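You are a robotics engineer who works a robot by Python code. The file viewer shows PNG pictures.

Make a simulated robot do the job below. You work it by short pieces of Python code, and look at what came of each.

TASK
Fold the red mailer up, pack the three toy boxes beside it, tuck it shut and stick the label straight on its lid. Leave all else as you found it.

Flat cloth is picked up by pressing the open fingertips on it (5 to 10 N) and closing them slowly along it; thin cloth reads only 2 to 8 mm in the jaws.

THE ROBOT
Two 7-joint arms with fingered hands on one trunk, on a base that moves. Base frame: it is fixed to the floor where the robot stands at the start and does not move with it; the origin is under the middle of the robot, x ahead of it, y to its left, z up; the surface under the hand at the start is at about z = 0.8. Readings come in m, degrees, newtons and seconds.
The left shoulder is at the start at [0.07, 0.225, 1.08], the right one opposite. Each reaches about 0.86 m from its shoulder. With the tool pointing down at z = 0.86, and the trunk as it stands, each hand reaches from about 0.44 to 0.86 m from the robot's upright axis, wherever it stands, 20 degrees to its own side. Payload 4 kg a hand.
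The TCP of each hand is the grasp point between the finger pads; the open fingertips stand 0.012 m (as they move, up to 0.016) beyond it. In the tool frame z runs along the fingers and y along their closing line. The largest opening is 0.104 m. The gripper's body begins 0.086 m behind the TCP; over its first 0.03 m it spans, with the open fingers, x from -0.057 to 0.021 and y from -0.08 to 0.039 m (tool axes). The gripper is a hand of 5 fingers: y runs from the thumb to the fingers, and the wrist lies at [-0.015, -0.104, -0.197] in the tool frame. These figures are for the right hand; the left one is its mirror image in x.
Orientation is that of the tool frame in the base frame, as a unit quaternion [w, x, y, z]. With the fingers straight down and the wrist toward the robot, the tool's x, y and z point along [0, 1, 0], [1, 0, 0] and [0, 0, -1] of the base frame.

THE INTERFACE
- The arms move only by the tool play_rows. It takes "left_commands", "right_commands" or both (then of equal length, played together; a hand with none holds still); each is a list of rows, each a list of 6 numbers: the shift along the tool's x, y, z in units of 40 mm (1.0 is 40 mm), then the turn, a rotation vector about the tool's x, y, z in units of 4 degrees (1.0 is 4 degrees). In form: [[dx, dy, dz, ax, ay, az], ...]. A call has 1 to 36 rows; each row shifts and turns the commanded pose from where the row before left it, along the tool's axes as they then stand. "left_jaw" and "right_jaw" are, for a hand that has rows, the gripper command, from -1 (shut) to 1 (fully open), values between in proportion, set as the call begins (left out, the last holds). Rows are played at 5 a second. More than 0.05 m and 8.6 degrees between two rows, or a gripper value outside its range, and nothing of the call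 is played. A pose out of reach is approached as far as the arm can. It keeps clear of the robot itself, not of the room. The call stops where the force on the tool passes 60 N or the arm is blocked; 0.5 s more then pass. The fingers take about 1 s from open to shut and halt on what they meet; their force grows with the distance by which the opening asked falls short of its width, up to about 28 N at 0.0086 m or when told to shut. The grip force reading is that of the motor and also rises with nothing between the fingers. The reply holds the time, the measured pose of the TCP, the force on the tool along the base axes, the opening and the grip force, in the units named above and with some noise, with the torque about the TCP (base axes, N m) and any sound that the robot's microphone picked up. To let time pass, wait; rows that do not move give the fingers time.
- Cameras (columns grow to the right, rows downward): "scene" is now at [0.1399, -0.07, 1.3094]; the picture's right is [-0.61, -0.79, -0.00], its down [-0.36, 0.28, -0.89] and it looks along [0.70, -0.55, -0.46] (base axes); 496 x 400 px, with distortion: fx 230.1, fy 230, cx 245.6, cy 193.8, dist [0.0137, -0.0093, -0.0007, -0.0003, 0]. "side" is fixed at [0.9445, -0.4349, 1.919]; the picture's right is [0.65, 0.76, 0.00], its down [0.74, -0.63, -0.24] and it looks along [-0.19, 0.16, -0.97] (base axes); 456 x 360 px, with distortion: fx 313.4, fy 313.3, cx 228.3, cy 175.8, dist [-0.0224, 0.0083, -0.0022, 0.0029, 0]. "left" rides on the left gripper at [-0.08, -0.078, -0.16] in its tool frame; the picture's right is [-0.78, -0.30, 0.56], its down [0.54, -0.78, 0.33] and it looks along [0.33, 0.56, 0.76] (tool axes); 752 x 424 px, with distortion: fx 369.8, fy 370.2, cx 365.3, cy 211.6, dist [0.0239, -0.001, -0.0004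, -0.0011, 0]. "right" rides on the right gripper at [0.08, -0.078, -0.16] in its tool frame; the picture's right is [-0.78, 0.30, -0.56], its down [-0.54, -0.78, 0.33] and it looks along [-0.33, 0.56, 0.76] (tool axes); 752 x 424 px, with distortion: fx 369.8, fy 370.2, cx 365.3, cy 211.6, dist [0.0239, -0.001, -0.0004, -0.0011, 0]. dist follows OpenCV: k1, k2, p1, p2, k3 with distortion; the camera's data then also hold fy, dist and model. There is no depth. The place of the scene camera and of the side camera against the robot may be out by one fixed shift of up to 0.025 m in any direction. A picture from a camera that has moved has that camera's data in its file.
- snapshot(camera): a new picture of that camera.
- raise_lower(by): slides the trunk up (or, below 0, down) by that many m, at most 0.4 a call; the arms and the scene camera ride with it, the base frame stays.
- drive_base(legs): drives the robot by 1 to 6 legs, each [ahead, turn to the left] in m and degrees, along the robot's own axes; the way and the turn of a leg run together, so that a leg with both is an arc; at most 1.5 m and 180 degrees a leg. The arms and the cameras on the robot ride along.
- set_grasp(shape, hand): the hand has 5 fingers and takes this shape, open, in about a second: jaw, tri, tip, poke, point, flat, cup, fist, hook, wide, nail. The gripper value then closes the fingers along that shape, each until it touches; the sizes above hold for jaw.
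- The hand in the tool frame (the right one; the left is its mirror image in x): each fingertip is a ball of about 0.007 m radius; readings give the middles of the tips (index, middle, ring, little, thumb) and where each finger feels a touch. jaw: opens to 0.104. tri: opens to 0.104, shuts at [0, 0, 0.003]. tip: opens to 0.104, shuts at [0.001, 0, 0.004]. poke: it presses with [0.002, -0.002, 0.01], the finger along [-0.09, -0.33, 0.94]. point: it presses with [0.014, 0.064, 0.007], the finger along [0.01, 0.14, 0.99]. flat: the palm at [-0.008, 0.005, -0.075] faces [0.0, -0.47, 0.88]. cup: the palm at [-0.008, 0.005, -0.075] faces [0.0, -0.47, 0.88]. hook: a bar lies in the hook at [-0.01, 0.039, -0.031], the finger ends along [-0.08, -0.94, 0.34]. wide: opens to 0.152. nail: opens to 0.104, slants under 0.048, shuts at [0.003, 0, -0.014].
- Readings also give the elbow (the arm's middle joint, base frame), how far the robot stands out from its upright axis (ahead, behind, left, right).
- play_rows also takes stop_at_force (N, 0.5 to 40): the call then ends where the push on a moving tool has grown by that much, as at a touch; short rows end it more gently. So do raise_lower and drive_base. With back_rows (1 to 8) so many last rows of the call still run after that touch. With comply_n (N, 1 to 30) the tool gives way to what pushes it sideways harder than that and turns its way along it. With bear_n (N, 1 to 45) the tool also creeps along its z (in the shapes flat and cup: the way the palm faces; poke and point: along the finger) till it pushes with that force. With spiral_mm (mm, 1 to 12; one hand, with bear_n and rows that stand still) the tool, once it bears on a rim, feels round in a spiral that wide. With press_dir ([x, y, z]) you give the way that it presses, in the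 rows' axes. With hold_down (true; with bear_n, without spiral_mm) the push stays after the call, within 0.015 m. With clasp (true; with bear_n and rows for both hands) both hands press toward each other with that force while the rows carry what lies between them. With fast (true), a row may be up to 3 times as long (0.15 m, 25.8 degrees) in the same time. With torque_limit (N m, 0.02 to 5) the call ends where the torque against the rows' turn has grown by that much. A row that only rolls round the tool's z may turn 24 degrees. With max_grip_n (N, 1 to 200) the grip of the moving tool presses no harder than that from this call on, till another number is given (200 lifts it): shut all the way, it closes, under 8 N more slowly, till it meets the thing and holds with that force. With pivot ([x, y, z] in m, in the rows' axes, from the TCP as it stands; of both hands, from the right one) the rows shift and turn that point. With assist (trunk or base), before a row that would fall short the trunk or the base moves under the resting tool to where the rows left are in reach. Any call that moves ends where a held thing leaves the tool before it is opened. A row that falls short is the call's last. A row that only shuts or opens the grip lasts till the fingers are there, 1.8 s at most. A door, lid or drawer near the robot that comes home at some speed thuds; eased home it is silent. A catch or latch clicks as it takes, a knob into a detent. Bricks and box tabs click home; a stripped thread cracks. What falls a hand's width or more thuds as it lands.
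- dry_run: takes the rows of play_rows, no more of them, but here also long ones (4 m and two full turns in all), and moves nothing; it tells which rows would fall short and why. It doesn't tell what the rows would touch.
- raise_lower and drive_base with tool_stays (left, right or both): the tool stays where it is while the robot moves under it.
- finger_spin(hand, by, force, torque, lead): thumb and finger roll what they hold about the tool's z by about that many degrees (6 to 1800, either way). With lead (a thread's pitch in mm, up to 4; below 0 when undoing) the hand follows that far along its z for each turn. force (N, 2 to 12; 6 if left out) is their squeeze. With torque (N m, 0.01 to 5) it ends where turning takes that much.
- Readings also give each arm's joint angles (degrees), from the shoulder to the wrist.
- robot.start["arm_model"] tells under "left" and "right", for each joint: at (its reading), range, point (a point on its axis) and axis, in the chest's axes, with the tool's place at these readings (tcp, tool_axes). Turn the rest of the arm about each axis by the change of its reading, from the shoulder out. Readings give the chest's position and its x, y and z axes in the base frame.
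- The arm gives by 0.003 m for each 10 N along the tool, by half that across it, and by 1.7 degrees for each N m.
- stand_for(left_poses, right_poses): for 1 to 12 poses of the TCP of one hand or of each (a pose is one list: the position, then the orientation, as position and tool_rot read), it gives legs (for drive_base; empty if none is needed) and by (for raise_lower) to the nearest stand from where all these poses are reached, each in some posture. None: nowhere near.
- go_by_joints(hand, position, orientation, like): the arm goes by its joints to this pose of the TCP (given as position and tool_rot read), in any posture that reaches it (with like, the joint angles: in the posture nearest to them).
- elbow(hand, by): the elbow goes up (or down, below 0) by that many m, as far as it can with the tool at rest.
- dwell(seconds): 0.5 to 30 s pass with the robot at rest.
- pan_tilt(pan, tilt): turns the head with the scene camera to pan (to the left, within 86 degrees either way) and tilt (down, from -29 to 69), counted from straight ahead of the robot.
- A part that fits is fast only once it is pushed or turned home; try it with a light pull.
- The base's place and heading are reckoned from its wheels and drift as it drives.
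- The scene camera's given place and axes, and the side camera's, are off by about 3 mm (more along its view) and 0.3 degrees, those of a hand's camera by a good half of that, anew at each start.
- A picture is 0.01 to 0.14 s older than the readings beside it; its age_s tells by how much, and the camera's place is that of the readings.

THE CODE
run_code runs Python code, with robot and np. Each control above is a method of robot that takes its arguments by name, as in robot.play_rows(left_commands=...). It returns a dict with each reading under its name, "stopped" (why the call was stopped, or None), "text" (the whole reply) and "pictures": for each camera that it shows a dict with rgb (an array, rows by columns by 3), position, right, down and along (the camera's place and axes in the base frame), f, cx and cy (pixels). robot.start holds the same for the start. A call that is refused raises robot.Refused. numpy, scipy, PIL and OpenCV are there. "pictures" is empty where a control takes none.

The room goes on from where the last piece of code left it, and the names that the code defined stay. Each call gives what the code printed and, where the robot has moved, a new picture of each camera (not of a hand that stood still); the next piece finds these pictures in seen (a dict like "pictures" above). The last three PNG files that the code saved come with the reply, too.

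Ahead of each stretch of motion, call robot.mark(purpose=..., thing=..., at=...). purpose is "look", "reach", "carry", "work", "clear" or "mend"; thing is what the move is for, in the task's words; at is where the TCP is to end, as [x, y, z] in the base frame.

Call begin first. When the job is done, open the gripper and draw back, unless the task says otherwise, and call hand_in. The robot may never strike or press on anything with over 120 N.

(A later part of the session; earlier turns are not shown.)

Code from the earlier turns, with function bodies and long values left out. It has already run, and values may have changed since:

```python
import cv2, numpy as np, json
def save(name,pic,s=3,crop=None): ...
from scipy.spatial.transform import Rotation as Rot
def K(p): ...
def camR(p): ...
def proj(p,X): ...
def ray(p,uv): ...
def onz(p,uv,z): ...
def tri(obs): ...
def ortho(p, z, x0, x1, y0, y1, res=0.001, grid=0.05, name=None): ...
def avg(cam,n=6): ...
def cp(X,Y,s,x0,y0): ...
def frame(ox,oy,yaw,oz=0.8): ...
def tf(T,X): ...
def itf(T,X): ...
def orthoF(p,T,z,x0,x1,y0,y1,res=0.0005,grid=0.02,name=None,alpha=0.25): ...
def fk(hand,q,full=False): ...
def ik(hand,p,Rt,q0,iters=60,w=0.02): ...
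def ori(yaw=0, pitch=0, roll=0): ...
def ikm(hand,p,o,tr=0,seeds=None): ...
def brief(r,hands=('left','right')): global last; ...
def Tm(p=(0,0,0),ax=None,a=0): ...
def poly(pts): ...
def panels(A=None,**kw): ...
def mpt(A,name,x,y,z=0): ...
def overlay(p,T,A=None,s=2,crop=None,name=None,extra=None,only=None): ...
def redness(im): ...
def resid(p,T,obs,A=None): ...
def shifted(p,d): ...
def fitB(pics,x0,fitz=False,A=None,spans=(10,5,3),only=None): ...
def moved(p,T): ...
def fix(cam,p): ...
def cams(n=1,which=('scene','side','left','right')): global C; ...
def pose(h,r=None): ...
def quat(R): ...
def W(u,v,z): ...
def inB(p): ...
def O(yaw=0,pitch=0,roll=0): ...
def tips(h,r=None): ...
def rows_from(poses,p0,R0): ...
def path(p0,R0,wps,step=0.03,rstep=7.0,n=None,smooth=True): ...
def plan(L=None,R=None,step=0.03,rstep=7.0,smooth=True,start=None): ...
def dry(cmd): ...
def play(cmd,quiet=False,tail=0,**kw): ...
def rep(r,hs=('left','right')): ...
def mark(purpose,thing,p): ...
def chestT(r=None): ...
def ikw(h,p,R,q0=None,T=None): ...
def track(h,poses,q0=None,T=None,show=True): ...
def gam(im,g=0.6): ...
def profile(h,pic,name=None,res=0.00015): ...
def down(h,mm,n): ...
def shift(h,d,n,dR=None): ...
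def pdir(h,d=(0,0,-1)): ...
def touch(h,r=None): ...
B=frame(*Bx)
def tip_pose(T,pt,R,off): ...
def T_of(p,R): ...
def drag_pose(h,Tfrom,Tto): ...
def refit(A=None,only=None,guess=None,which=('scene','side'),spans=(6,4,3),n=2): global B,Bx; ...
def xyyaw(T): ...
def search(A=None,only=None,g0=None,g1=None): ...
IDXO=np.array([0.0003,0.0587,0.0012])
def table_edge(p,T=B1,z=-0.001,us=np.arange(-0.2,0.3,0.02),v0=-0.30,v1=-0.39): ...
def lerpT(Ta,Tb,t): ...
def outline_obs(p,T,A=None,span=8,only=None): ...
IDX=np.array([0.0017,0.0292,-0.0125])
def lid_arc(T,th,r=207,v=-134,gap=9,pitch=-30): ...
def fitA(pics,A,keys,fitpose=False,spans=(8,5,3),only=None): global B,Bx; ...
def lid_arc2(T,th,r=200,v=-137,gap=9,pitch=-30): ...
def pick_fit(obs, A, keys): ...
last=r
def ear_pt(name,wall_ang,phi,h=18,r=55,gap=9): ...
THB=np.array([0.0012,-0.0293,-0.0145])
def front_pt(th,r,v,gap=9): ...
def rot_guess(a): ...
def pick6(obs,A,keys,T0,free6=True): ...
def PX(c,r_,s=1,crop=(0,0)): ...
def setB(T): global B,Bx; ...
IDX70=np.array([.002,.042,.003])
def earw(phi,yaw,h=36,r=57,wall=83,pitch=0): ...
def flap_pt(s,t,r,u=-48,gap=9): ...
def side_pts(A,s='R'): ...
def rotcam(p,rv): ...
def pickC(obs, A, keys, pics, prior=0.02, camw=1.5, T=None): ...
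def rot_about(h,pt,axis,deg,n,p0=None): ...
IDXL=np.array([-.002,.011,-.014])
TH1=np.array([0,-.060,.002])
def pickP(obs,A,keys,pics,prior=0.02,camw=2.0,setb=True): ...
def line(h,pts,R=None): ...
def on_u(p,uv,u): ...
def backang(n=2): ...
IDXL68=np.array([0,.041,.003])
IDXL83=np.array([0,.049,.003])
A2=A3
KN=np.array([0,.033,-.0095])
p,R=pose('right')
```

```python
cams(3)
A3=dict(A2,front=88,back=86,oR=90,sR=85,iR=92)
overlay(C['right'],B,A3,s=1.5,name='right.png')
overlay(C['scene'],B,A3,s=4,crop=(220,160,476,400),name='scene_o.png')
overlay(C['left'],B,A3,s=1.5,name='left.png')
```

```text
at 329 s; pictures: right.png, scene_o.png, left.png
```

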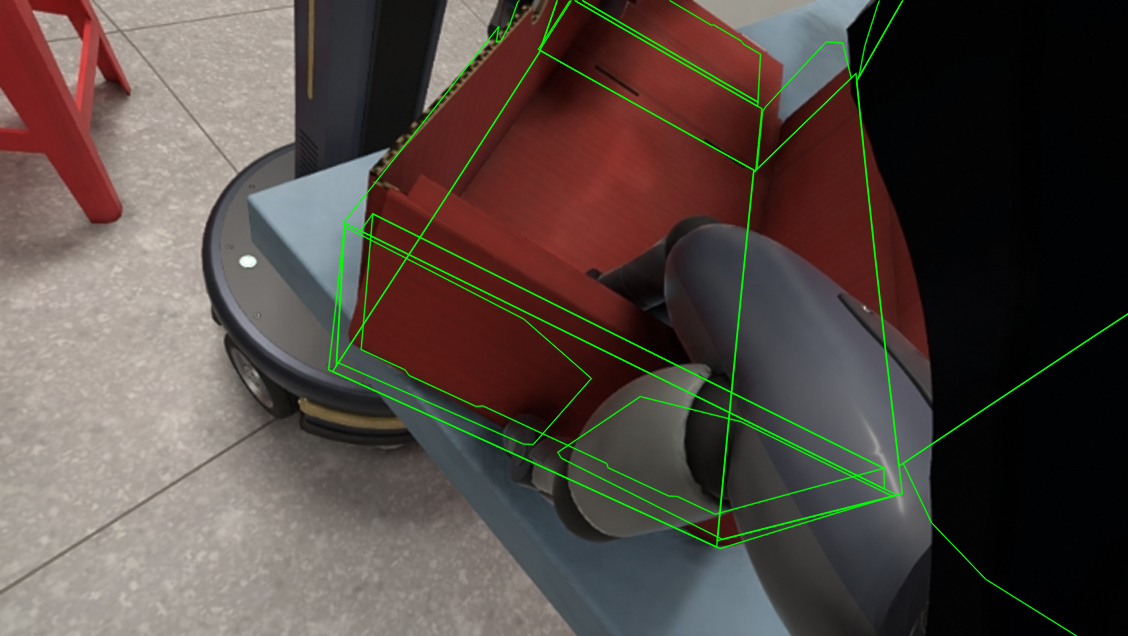

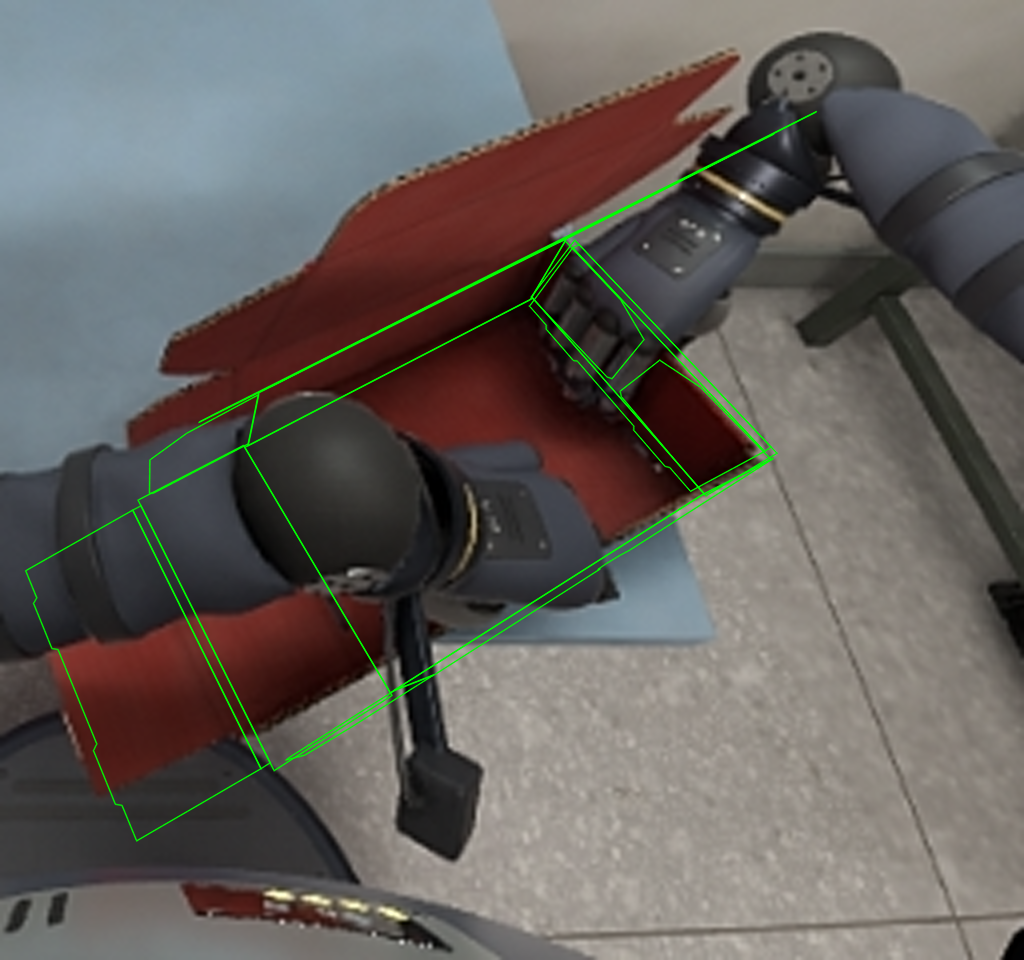

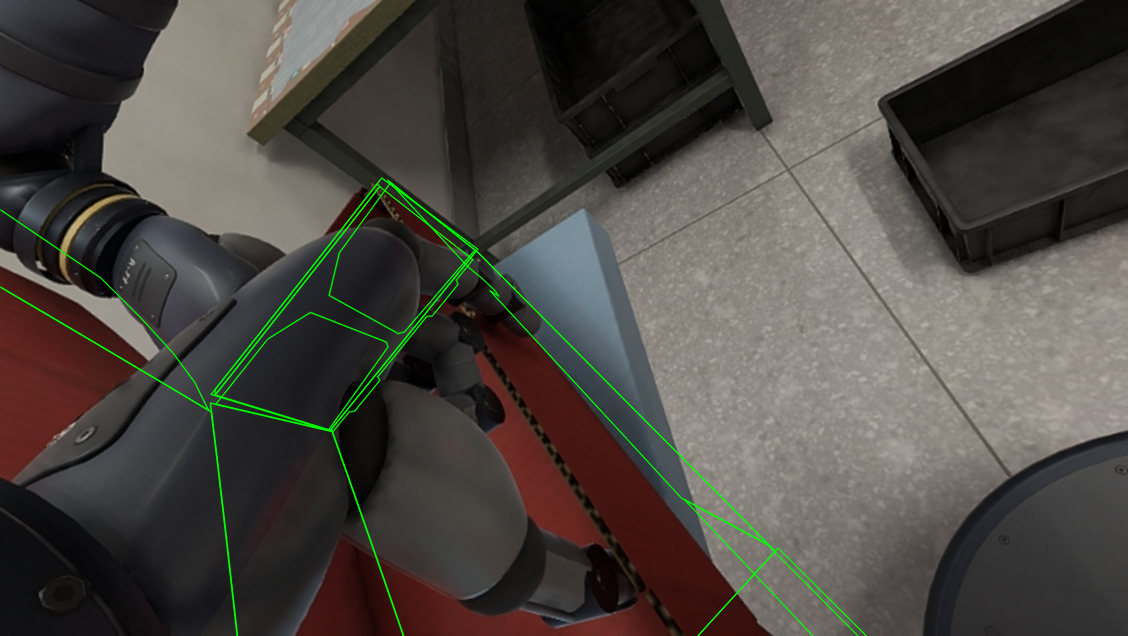

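```python
R_,S_,L_=C['right'],C['scene'],C['left']; cs=(220,160)
obs=[(R_,k,x,y,PX(c,r_,1.5)) for k,x,y,c,r_ in(('oR',-80.5,0,349,343),('oR',-80.5,-80,373,181),('front',-77.5,-123,371,171),('base',-57,120.5,596,67),('base',-26,120.5,638,94),('base',26,120.5,706,140),('base',57,120.5,740,163),('iL',74,76,782,66))]
obs+=[(S_,k,x,y,PX(c,r_,4,cs)) for k,x,y,c,r_ in(('iL',-74,76,100,796),('dL',70,68,161,370),('dL',126,68,174,335),('dR',126,-68,731,108),('front',-77.5,-123,762,452),('ebL',60,75,128,424),('back',78.5,-123,552,235))]
obs+=[(L_,'front',-77.5,-123,PX(378,196,1.5))]
T6,A6=pick6(obs,A3,['front','back','lid','oR'],B)
Tr=np.linalg.inv(B)@T6; print((Tr[:3,3]*1000).round(1),Rot.from_matrix(Tr[:3,:3]).as_euler('ZYX',degrees=True).round(1))
print('tips in box',[(itf(T6,x)*1000).round(1) for x in tips('right')],[(itf(T6,x)*1000).round(1) for x in tips('left')[[0,4]]])
overlay(R_,T6,A6,s=1.5,name='right.png'); overlay(L_,T6,A6,s=1.5,name='left.png')
```

```text
in B1 [-162.1 -206.2    5. ] ypr [24.   1.4 -0.6] {'front': 86.7, 'back': 80.2, 'lid': 20.3, 'oR': 88.1} res [ -1.5  -4.4   1.3   1.1   1.6   0.5  -0.7   1.3  -0.9   0.9  -0.9  -1.2
   2.9   0.    0.4  -0.    0.4   1.7   0.2  -0.9   0.1   0.1   3.   -1.6
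   0.9   2.1   0.1   0.    0.8  -2.5   1.7 -11.2]
[7.2 5.9 5. ] [-3.   1.4 -0.6]
tips in box [array([ -16.6, -113. ,   13.3]), array([  -0.2, -109.4,   10.6]), array([  17.2, -110.2,    8.9]), array([  34.8, -107.7,   16.9]), array([  -9.9, -133.7,   14.6])] [array([-94.2,  11.4,  55.5]), array([-62.2, 102.6,  48.3])]
at 329 s; pictures: right.png, left.png
```

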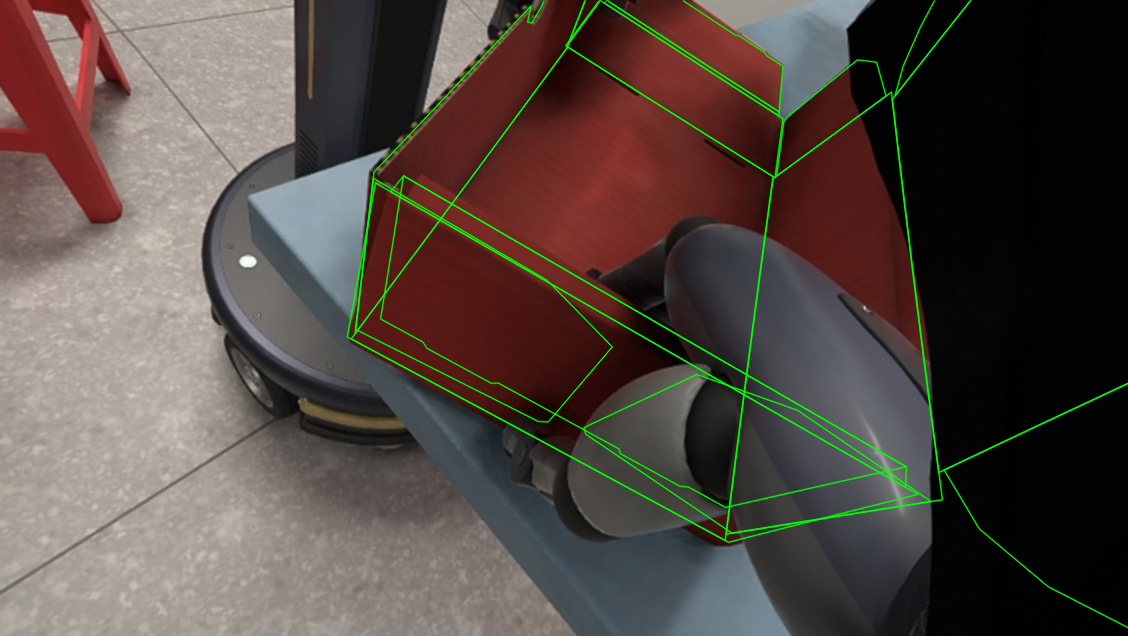

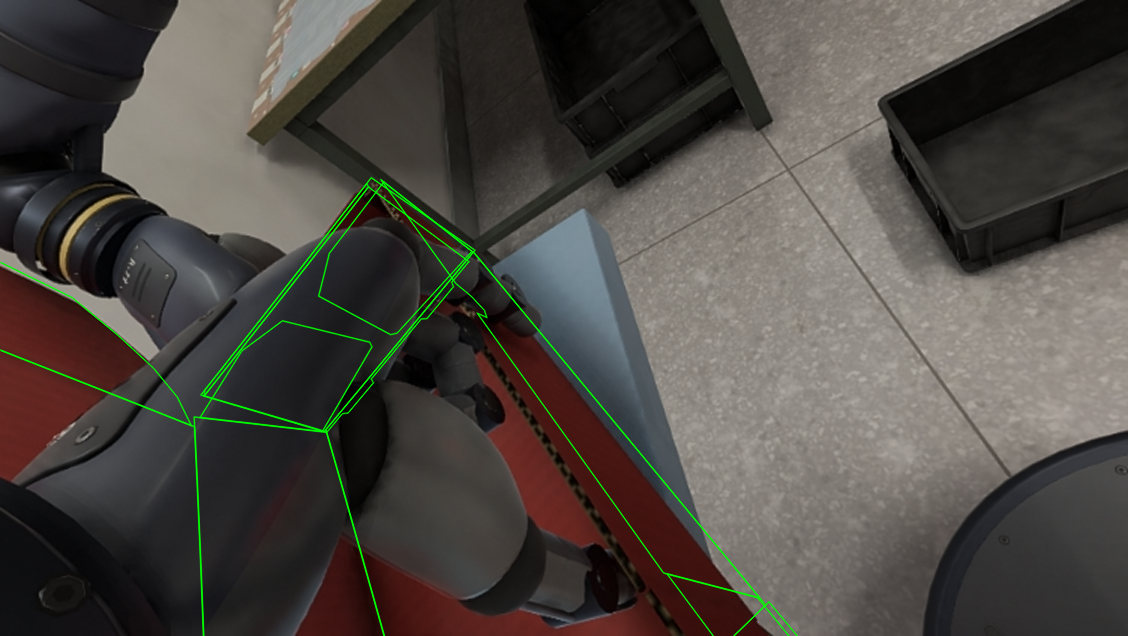

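```python
setB(T6); A2=dict(A6)
SR=np.array([(11,28,-88,12),(9,32,-64,10),(7,35,-40,10),(5,10,-110,17),(3,-15,-125,19),(0,-40,-80,22),(-12,-60,-150,36),(-15,-104,-197,43),(80,-78,-160,22),(-10,30,-88,12),(-10,35,-40,10)],float)
SL=np.array([(9,36,-41,10),(26,33,-46,10),(42,28,-56,9),(9,9,-33,9),(25,7,-40,9),(38,4,-48,8),(47,20,-98,11),(28,26,-92,11),(42,0,-115,16),(12,-60,-150,36),(15,-104,-197,43),(-80,-78,-160,22),(0,-40,-80,22)],float)
def sph(S,p,R): return p*1000+S[:,:3]@R.T
def gap(pl,pr):
    a=sph(SL,*pl);b=sph(SR,*pr); D=np.linalg.norm(a[:,None]-b[None],axis=2)-SL[:,3][:,None]-SR[:,3][None]; return D.min().round(1),np.unravel_index(D.argmin(),D.shape)
print('right tcp',inB(pose('right')[0]))
for rho in (0,6,15):
    pr_=(W(-9,-122,20),O(92,2,rho))
    for yw,pt,rl in((-92,18,0),(-100,18,8),(-108,18,15),(-100,30,10),(-85,25,0)):
        pl_=tip_pose(B,(-70,-121,83),ori(yw,pt,-rl if 0 else rl),KN)
        print(rho,(yw,pt,rl),gap(pl_,pr_),'wrist',inB(pl_[0]+pl_[1]@np.array([.015,-.104,-.197])).round())
```

```text
right tcp [  -8.7 -126.7   20.8]
0 (-92, 18, 0) (np.float64(-7.2), (np.int64(2), np.int64(3))) wrist [-48.  67. 219.]
0 (-100, 18, 8) (np.float64(-7.0), (np.int64(2), np.int64(3))) wrist [-41.  65. 220.]
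0 (-108, 18, 15) (np.float64(-5.3), (np.int64(5), np.int64(0))) wrist [-32.  64. 218.]
0 (-100, 30, 10) (np.float64(-3.7), (np.int64(5), np.int64(0))) wrist [-35.  88. 178.]
0 (-85, 25, 0) (np.float64(-3.5), (np.int64(2), np.int64(0))) wrist [-73.  83. 195.]
6 (-92, 18, 0) (np.float64(1.9), (np.int64(2), np.int64(3))) wrist [-48.  67. 219.]
6 (-100, 18, 8) (np.float64(1.4), (np.int64(5), np.int64(0))) wrist [-41.  65. 220.]
6 (-108, 18, 15) (np.float64(1.2), (np.int64(5), np.int64(0))) wrist [-32.  64. 218.]
6 (-100, 30, 10) (np.float64(2.1), (np.int64(5), np.int64(0))) wrist [-35.  88. 178.]
6 (-85, 25, 0) (np.float64(2.4), (np.int64(2), np.int64(0))) wrist [-73.  83. 195.]
15 (-92, 18, 0) (np.float64(14.0), (np.int64(2), np.int64(0))) wrist [-48.  67. 219.]
15 (-100, 18, 8) (np.float64(14.2), (np.int64(5), np.int64(0))) wrist [-41.  65. 220.]
15 (-108, 18, 15) (np.float64(14.2), (np.int64(5), np.int64(0))) wrist [-32.  64. 218.]
15 (-100, 30, 10) (np.float64(14.0), (np.int64(5), np.int64(0))) wrist [-35.  88. 178.]
15 (-85, 25, 0) (np.float64(14.9), (np.int64(2), np.int64(0))) wrist [-73.  83. 195.]
at 329 s; pictures: none, as the robot has not moved
```

```python
cams(3)
save('a.png',C['scene'],2)
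save('b.png',gam(C['left']['rgb'],0.7),1.5)
save('c.png',gam(C['right']['rgb'],0.7),1.5)
rep(last)
print(B); print(KN, IDX, IDXO, THB, TH1, IDXL, IDXL68, IDXL83, IDX70)
print(SL, SR)
```

```text
t 329.3 stopped: None base [0.1768, -0.5999, 8.2] chest z 1.2405
  > left_mean force: [-0.18, -0.05, 0.1]
  > left_touch: [-, [0.0072, 0.033, -0.0233], -, -, -]
  > right_mean force: [-0.03, 0.28, 0.3]
  > right_touch: [[0.0063, 0.0108, 0.0033], -, -, -, [-0.0006, 0.0, 0.0011]]
  > right joints allow a turn about the tool's z of: [180.0, -90.0]
  > stops so far: 1, the hardest at 64 N
  left tcp [-76.3  56.8  61.5] F [0.4 0.7 0.1] w 0.0794 g 0.1 idx [-92.9  12.1  62.6] thumb [-61.1 103.2  53.6] q [ 24   2 -74 111  27 -71  -1] elb [ 48. 449. 140.]
  right tcp [  -8.7 -126.7   20.8] F [ 0.   0.2 -1.1] w 0.0185 g 12.0 idx [ -16.2 -112.9   19.9] thumb [  -9.5 -133.5   21.3] q [  29   50  -38   78   94 -104  -96] elb [-238. -171.  256.]
[[ 0.85066549 -0.52570736  0.          0.5496567 ]
 [ 0.52570736  0.85066549  0.         -0.76566766]
 [ 0.          0.          1.          0.801     ]
 [ 0.          0.          0.          1.        ]]
[ 0.      0.033  -0.0095] [ 0.0017  0.0292 -0.0125] [0.0003 0.0587 0.0012] [ 0.0012 -0.0293 -0.0145] [ 0.    -0.06   0.002] [-0.002  0.011 -0.014] [0.    0.041 0.003] [0.    0.049 0.003] [0.002 0.042 0.003]
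[[   9.   36.  -41.   10.]
 [  26.   33.  -46.   10.]
 [  42.   28.  -56.    9.]
 [   9.    9.  -33.    9.]
 [  25.    7.  -40.    9.]
 [  38.    4.  -48.    8.]
 [  47.   20.  -98.   11.]
 [  28.   26.  -92.   11.]
 [  42.    0. -115.   16.]
 [  12.  -60. -150.   36.]
 [  15. -104. -197.   43.]
 [ -80.  -78. -160.   22.]
 [   0.  -40.  -80.   22.]] [[  11.   28.  -88.   12.]
 [   9.   32.  -64.   10.]
 [   7.   35.  -40.   10.]
 [   5.   10. -110.   17.]
 [   3.  -15. -125.   19.]
 [   0.  -40.  -80.   22.]
 [ -12.  -60. -150.   36.]
 [ -15. -104. -197.   43.]
 [  80.  -78. -160.   22.]
 [ -10.   30.  -88.   12.]
 [ -10.   35.  -40.   10.]]
at 329 s; pictures: a.png, b.png, c.png
```

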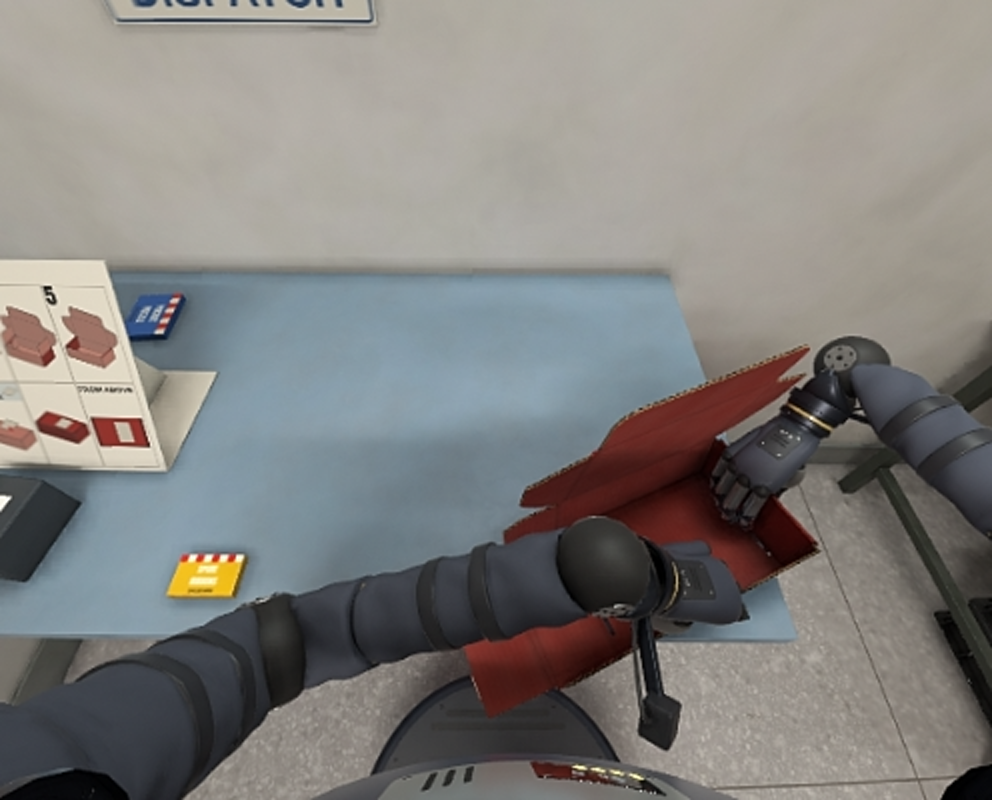

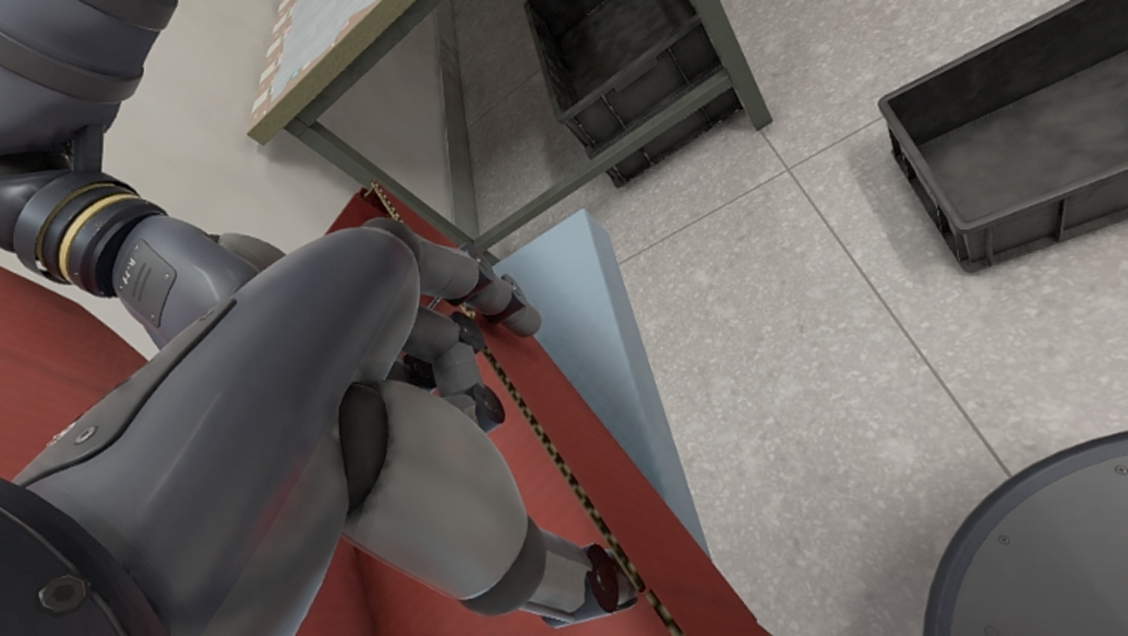

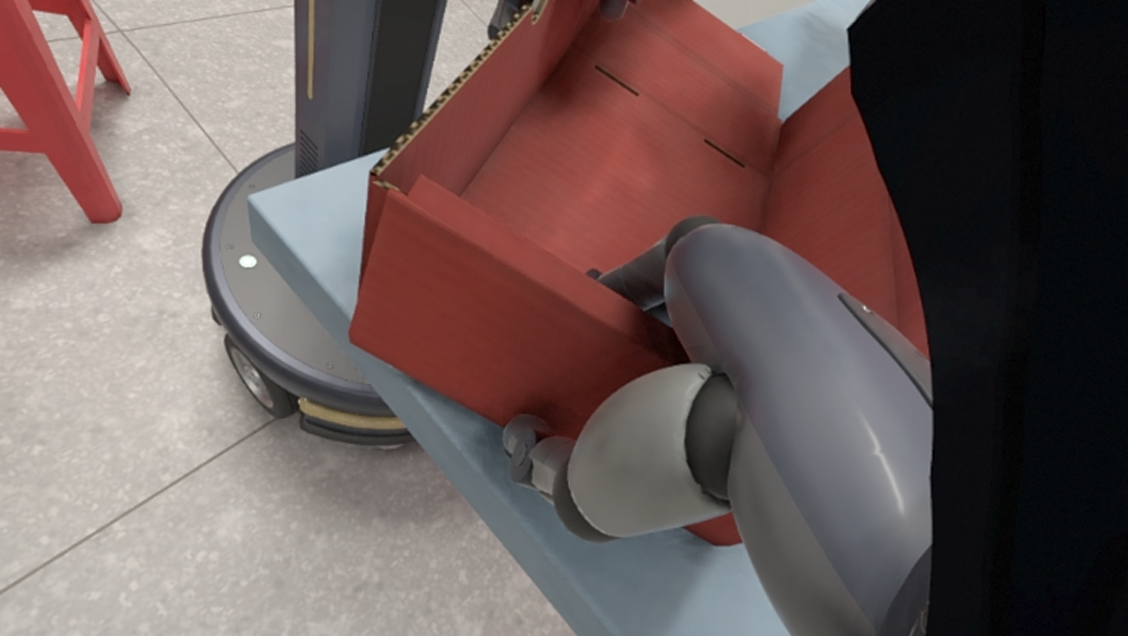

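```python
pR,RR=pose('right'); pL,RL=pose('left')
dB=np.array([12,27,0.])
Bn=B.copy(); Bn[:3,3]=W(*dB)
pR1=pR+B[:3,:3]@(dB/1000); pR2=pR1+[0,0,-0.004]
Rw=[(pR,RR),(pR+B[:3,:3]@(dB*0.5/1000),RR),(pR1,RR),(pR2,RR)]
Lend=tip_pose(Bn,(-68,-121,95),ori(-96,18),KN)
Lw=[(pL+[0,0,0.045],RL),tip_pose(Bn,(-74,-60,112),ori(-102,14),KN),tip_pose(Bn,(-70,-112,108),ori(-96,18),KN),Lend]
cmd=plan(L=Lw,R=Rw[1:],step=0.02)
print(len(cmd['left_commands']))
def roll_out(h,rows,st=None):
    p,R=st or pose(h); out=[]
    for r in rows:
        p=p+R@(np.array(r[:3])*0.04); R=R@Rot.from_rotvec(np.radians(np.array(r[3:])*4)).as_matrix(); out.append((p,R))
    return out
PL=roll_out('left',cmd['left_commands']); PR=roll_out('right',cmd['right_commands'])
for a,b in zip(PL,PR): print(inB(a[0]),inB(b[0]),gap(a,b))
dry(cmd)
```

```text
9
[-76.3  56.8  89.3] [  -7.1 -123.3   20.8] (np.float64(116.1), (np.int64(2), np.int64(0)))
[-76.3  56.8 105.6] [  -5.6 -119.9   20.8] (np.float64(119.0), (np.int64(2), np.int64(0)))
[-74.   51.3 105.3] [  -4.1 -116.5   20.8] (np.float64(113.2), (np.int64(2), np.int64(0)))
[-66.4  31.6 101.3] [  -2.6 -113.1   20.8] (np.float64(92.9), (np.int64(2), np.int64(0)))
[-58.4   7.3  96.6] [  -0.8 -109.    20.8] (np.float64(68.4), (np.int64(1), np.int64(0)))
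[-54.9 -13.3  93.7] [   1.2 -104.5   20.8] (np.float64(50.3), (np.int64(2), np.int64(0)))
[-55.2 -34.9  92.2] [   2.8 -101.    20.8] (np.float64(37.3), (np.int64(2), np.int64(0)))
[-55.4 -53.8  89.6] [  3.3 -99.7  20.8] (np.float64(28.6), (np.int64(2), np.int64(3)))
[-53.  -65.7  75.8] [  3.3 -99.7  16.8] (np.float64(17.3), (np.int64(5), np.int64(0)))
dry 9 : every row is in reach
left fingertips at the last pose, as now bent (base frame): [[0.558, -0.892, 0.887], [0.538, -0.829, 0.92], [0.55, -0.818, 0.927], [0.559, -0.81, 0.933], [0.518, -0.809, 0.859]]
right fingertips at the last pose, as now bent (base frame): [[0.591, -0.84, 0.818], [0.603, -0.83, 0.815], [0.618, -0.822, 0.813], [0.631, -0.81, 0.82], [0.607, -0.854, 0.818]]
at 329 s; pictures: scene, side
```

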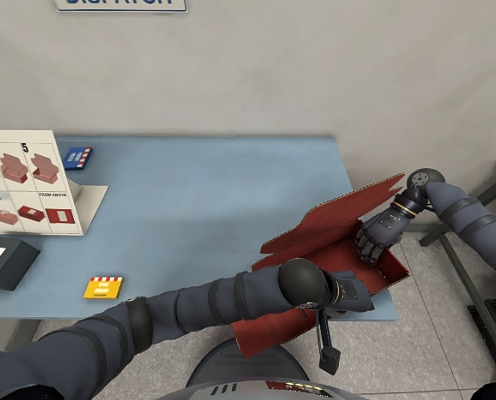

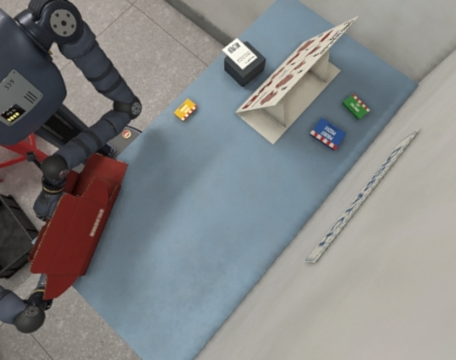

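```python
mark('reach','top of the right side wall of the mailer',Lend[0])
r=play(cmd,left_jaw=-0.25,tail=1)
setB(Bn); rep(r)
print(r['left_fingertips'],r['right_fingertips'])
cams(2)
overlay(C['scene'],B,A2,4,(220,150,440,360),'a.png',only=['base','front','oR','sR','iR','oL','iL'])
save('b.png',gam(C['left']['rgb'],0.7),1.5)
overlay(C['right'],B,A2,1.5,None,'c.png',only=['base','front','oR','sR','oL','iL'])
```

```text
t 331.8 stopped: None base [0.1768, -0.5999, 8.2] chest z 1.2408
  > right_touch: [[0.0056, 0.0095, 0.0031], [-0.0117, 0.0073, 0.0019], -, -, [0.0004, -0.0013, 0.0012]]
  > left joints allow a turn about the tool's z of: [70.0, -10.0]
  > right joints allow a turn about the tool's z of: [110.0, -100.0]
  > stops so far: 1, the hardest at 64 N
  left tcp [-54.9 -64.8  74.2] F [ 1.  -0.4 -0.9] w 0.0383 g 0.1 idx [-58.5 -86.2  95.2] thumb [-53.6 -34.4  80.1] q [ 37  -7 -82  92  18 -50  22] elb [ 83. 380. 178.]
  right tcp [  2.3 -99.1  19.3] F [-1.2  0.2  2.9] w 0.0119 g 12.1 idx [ -4.5 -85.8  19. ] thumb [   2.4 -105.1   17.2] q [  29   48  -39   81   93 -102  -93] elb [-229. -166.  248.]
t 331.8 stopped: None base [0.1768, -0.5999, 8.2] chest z 1.2408
  > right_touch: [[0.0056, 0.0095, 0.0031], [-0.0117, 0.0073, 0.0019], -, -, [0.0004, -0.0013, 0.0012]]
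  > left joints allow a turn about the tool's z of: [70.0, -10.0]
  > right joints allow a turn about the tool's z of: [110.0, -100.0]
  > stops so far: 1, the hardest at 64 N
  left tcp [-66.9 -91.8  74.2] F [ 1.  -0.4 -0.9] w 0.0383 g 0.1 idx [ -70.5 -113.2   95.2] thumb [-65.6 -61.4  80.1] q [ 37  -7 -82  92  18 -50  22] elb [ 71. 353. 178.]
  right tcp [  -9.7 -126.1   19.3] F [-1.2  0.2  2.9] w 0.0119 g 12.1 idx [ -16.5 -112.8   19. ] thumb [  -9.6 -132.1   17.2] q [  29   48  -39   81   93 -102  -93] elb [-241. -193.  248.]
[[-0.0014, 0.027, -0.0133], [0.0095, -0.0034, -0.047], [0.025, -0.007, -0.0548], [0.0367, -0.0083, -0.0606], [-0.0017, -0.0271, -0.015]] [[0.0054, 0.0137, 0.0026], [-0.0111, 0.0141, 0.0021], [-0.0282, 0.0143, -0.0001], [-0.0432, 0.0111, -0.0114], [-0.0002, -0.0061, 0.0017]]
at 332 s; pictures: scene, right, left, side, a.png, b.png, c.png
```

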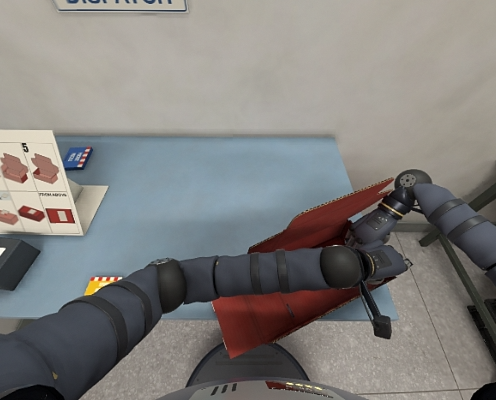

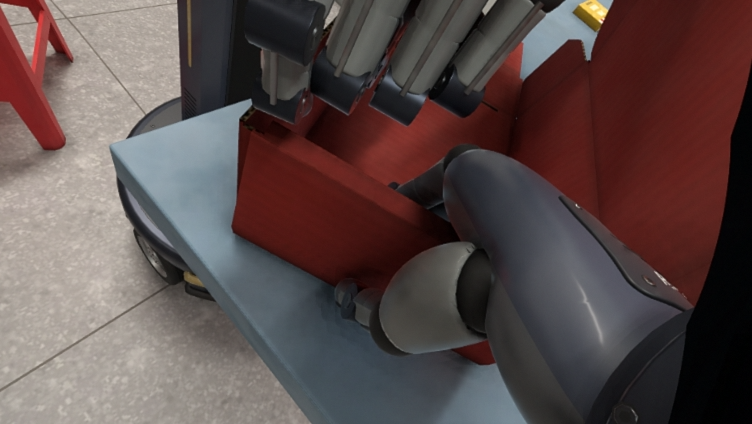

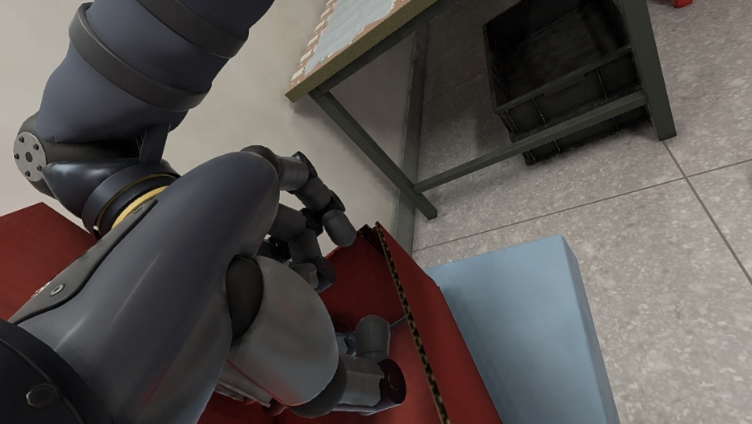

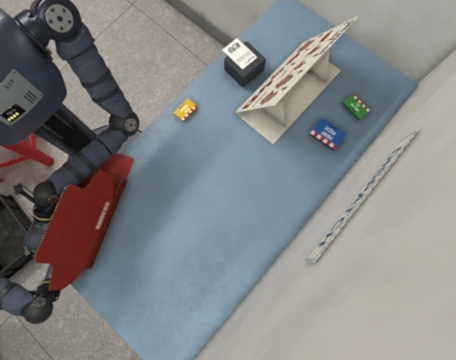

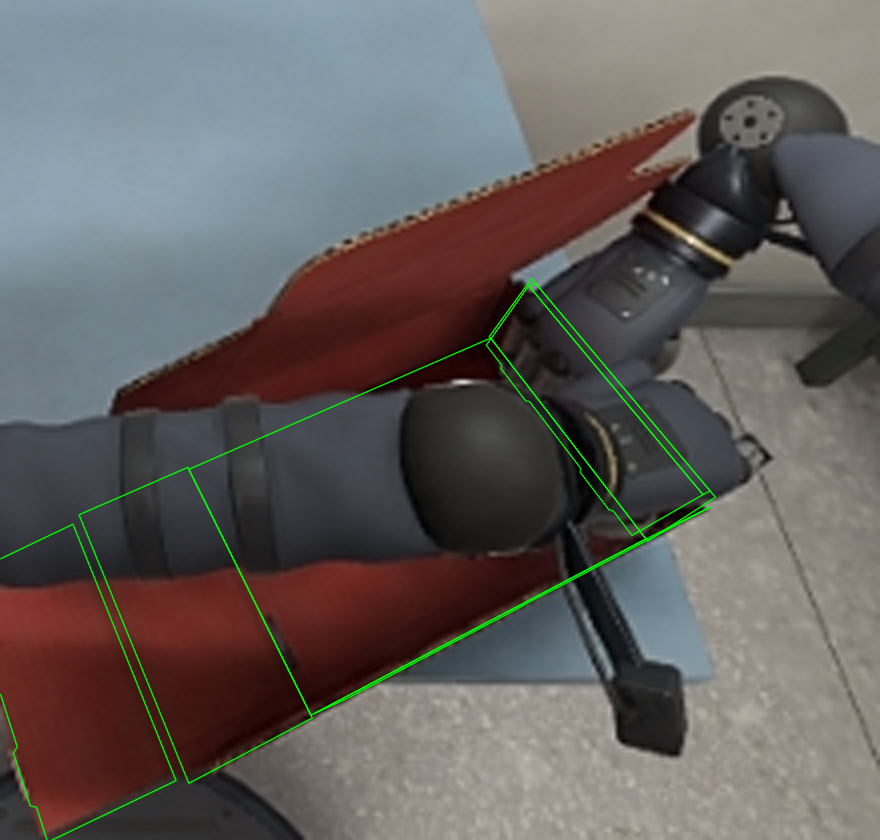

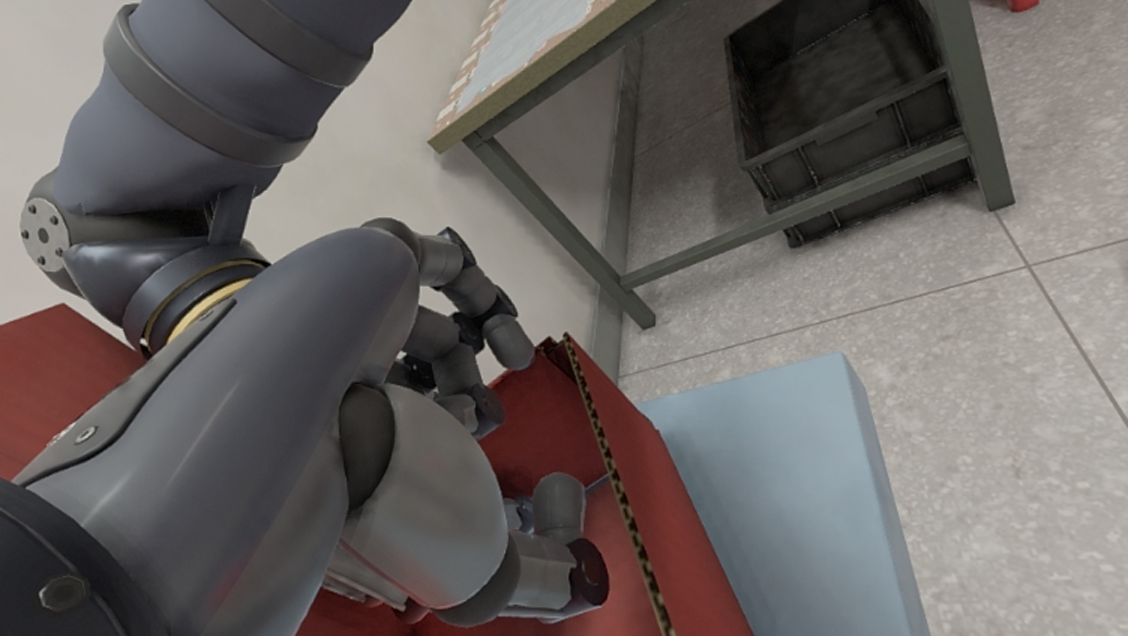

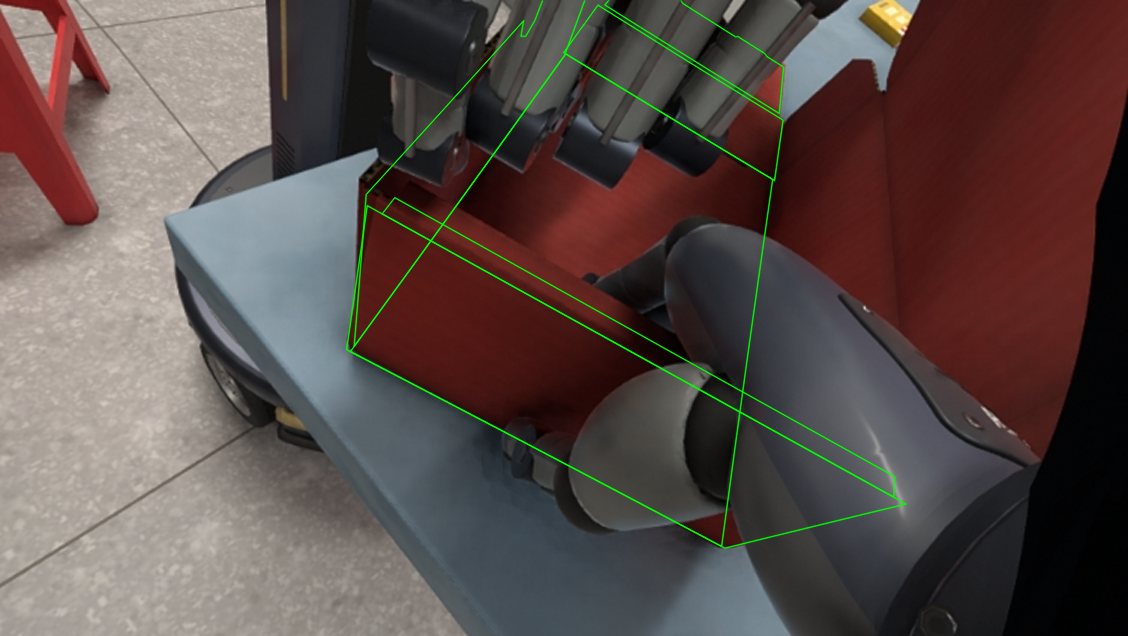

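```python
cams(4,('left','right'))
pl,Rl=pose('left')
ex=[tips('left')[0],pl+Rl@KN]
Cl=dict(C['left']); Cl['rgb']=gam(C['left']['rgb'],0.55); Cr=dict(C['right']); Cr['rgb']=gam(C['right']['rgb'],0.55)
overlay(Cl,B,A2,6,(290,150,450,300),'a.png',extra=ex,only=['front','oR','sR'])
overlay(Cr,B,A2,6,(210,40,390,190),'b.png',extra=ex,only=['front','oR','sR'])
save('c.png',Cr,6,(210,40,390,190))
print([inB(x) for x in ex])
```

```text
[array([ -70.5, -113.2,   95.2]), array([ -69.8, -120.1,   93.4])]
at 332 s; pictures: a.png, b.png, c.png
```

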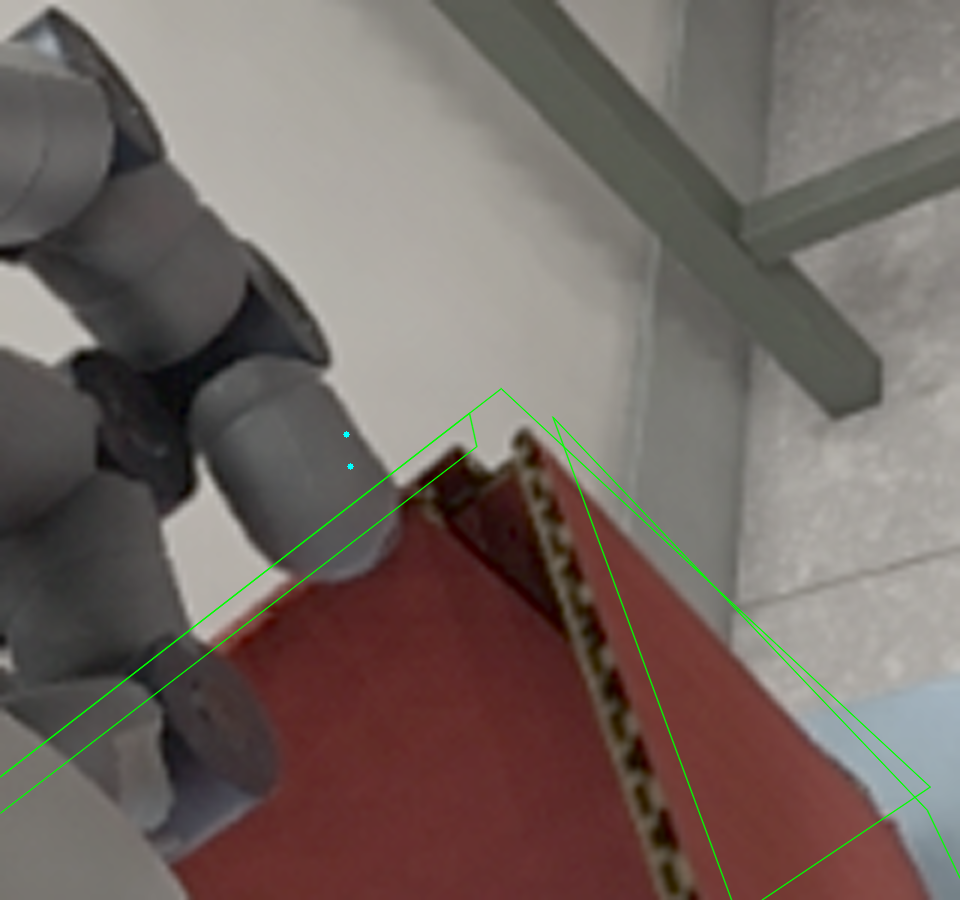

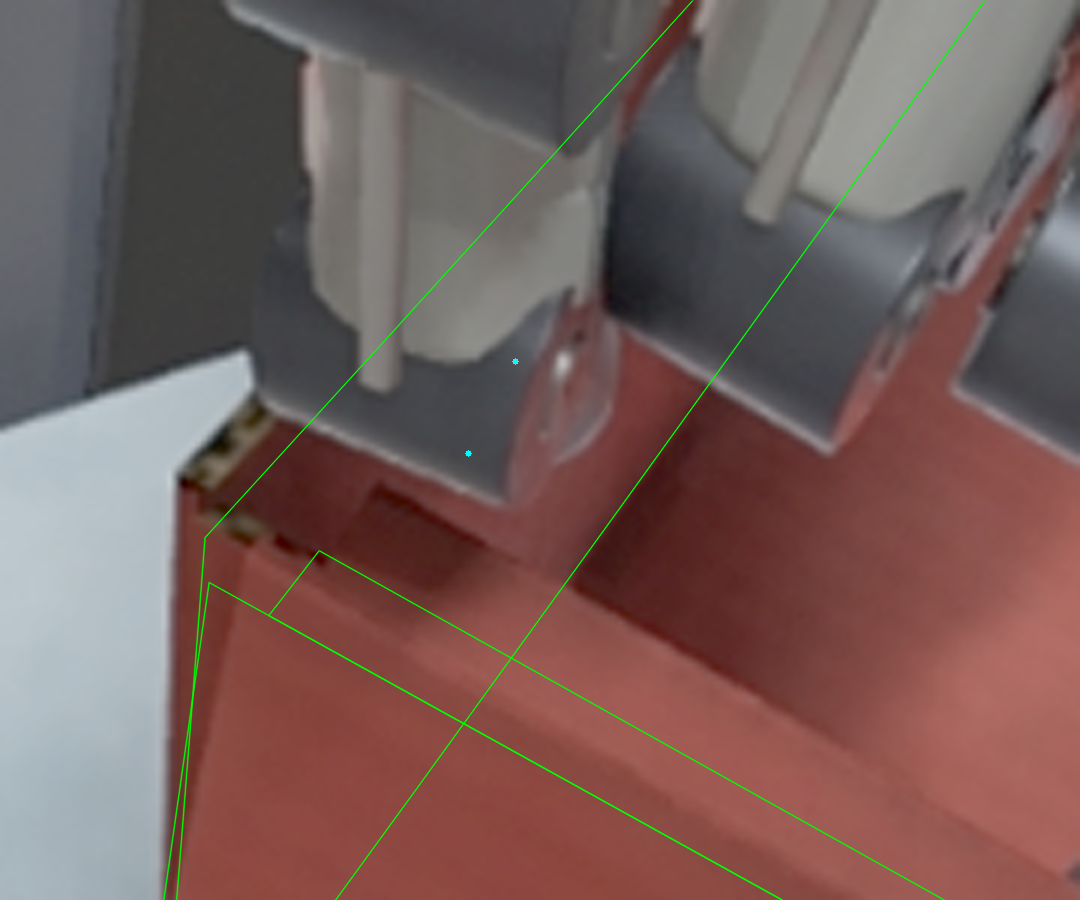

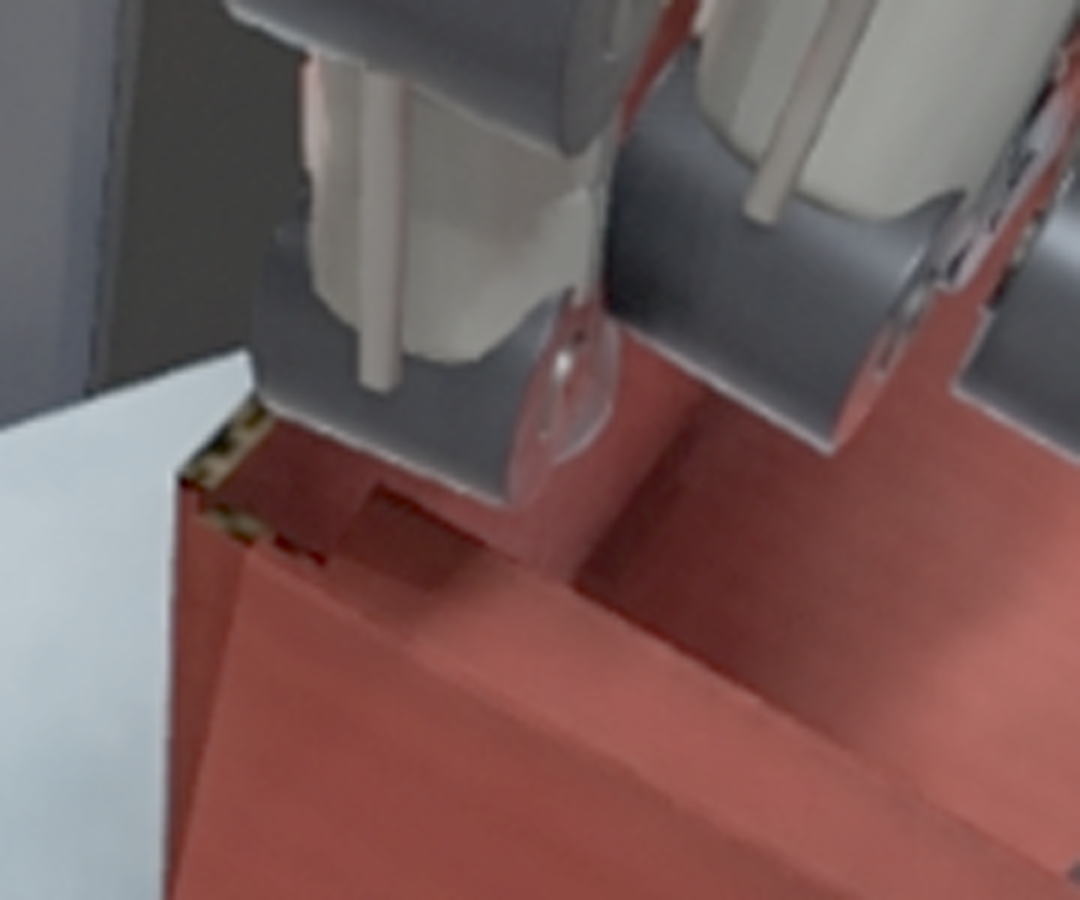

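```python
for nm,l,r_ in [('spine out',(462,452),(325,560)),('spine in',(415,495),(378,487)),('front corner',(525,437),(190,480))]:
    X=tri([(C['left'],PX(*l,6,(290,150))),(C['right'],PX(*r_,6,(210,40)))])
    print(nm,X if not isinstance(X,tuple) else X, inB(X[0] if isinstance(X,tuple) else X))
```

```text
spine out (array([ 0.54606184, -0.88039199,  0.88289015]), [array([ 0.5, -0.5]), array([1.1, 0.3])]) [ -75.4 -122.7   81.9]
spine in (array([ 0.54548282, -0.87485218,  0.88641263]), [array([ 2.7, -3.1]), array([6.1, 1.6])]) [ -72.9 -117.7   85.4]
front corner (array([ 0.53836165, -0.88301532,  0.88183317]), [array([ 2.6, -3.4]), array([6.5, 2. ])]) [ -83.3 -120.9   80.8]
at 332 s; pictures: none, as the robot has not moved
```

```python
X=tri([(C['left'],PX(255,325,6,(290,150))),(C['right'],PX(410,350,6,(210,40)))]); print(X[1],inB(X[0]),(Rl.T@(X[0]-pl)*1000).round(1))
X=tri([(C['left'],PX(335,515,6,(290,150))),(C['right'],PX(520,370,6,(210,40)))]); print(X[1],inB(X[0]),(Rl.T@(X[0]-pl)*1000).round(1))
ex=[pl+Rl@np.array(x)/1000 for x in [(-1.4,27,-13.3),(-1.4,42,-4),(-1.4,42,-14),(-1.4,42,-24),(-1.4,52,-24),(-1.4,52,-44)]]
overlay(Cl,None,A2,5,(240,120,420,290),'a.png',extra=ex)
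overlay(Cr,None,A2,5,(210,0,390,150),'b.png',extra=ex)
for e in ex: print(((proj(Cl,e)[0]-[240,120])*5).round(),((proj(Cr,e)[0]-[210,0])*5).round())
```

```text
[array([ 1.5, -1.7]), array([3.9, 1.1])] [ -71.1 -126.6  104.8] [ -0.6  42.8 -18.3]
[array([ 2.5, -2.4]), array([5. , 1.1])] [ -68.8 -111.1   93.7] [  0.1  24.5 -12.5]
[540. 536.] [427. 499.]
[553. 455.] [282. 664.]
[499. 425.] [331. 541.]
[442. 392.] [385. 406.]
[420. 323.] [307. 438.]
[293. 245.] [434. 100.]
at 332 s; pictures: a.png, b.png
```

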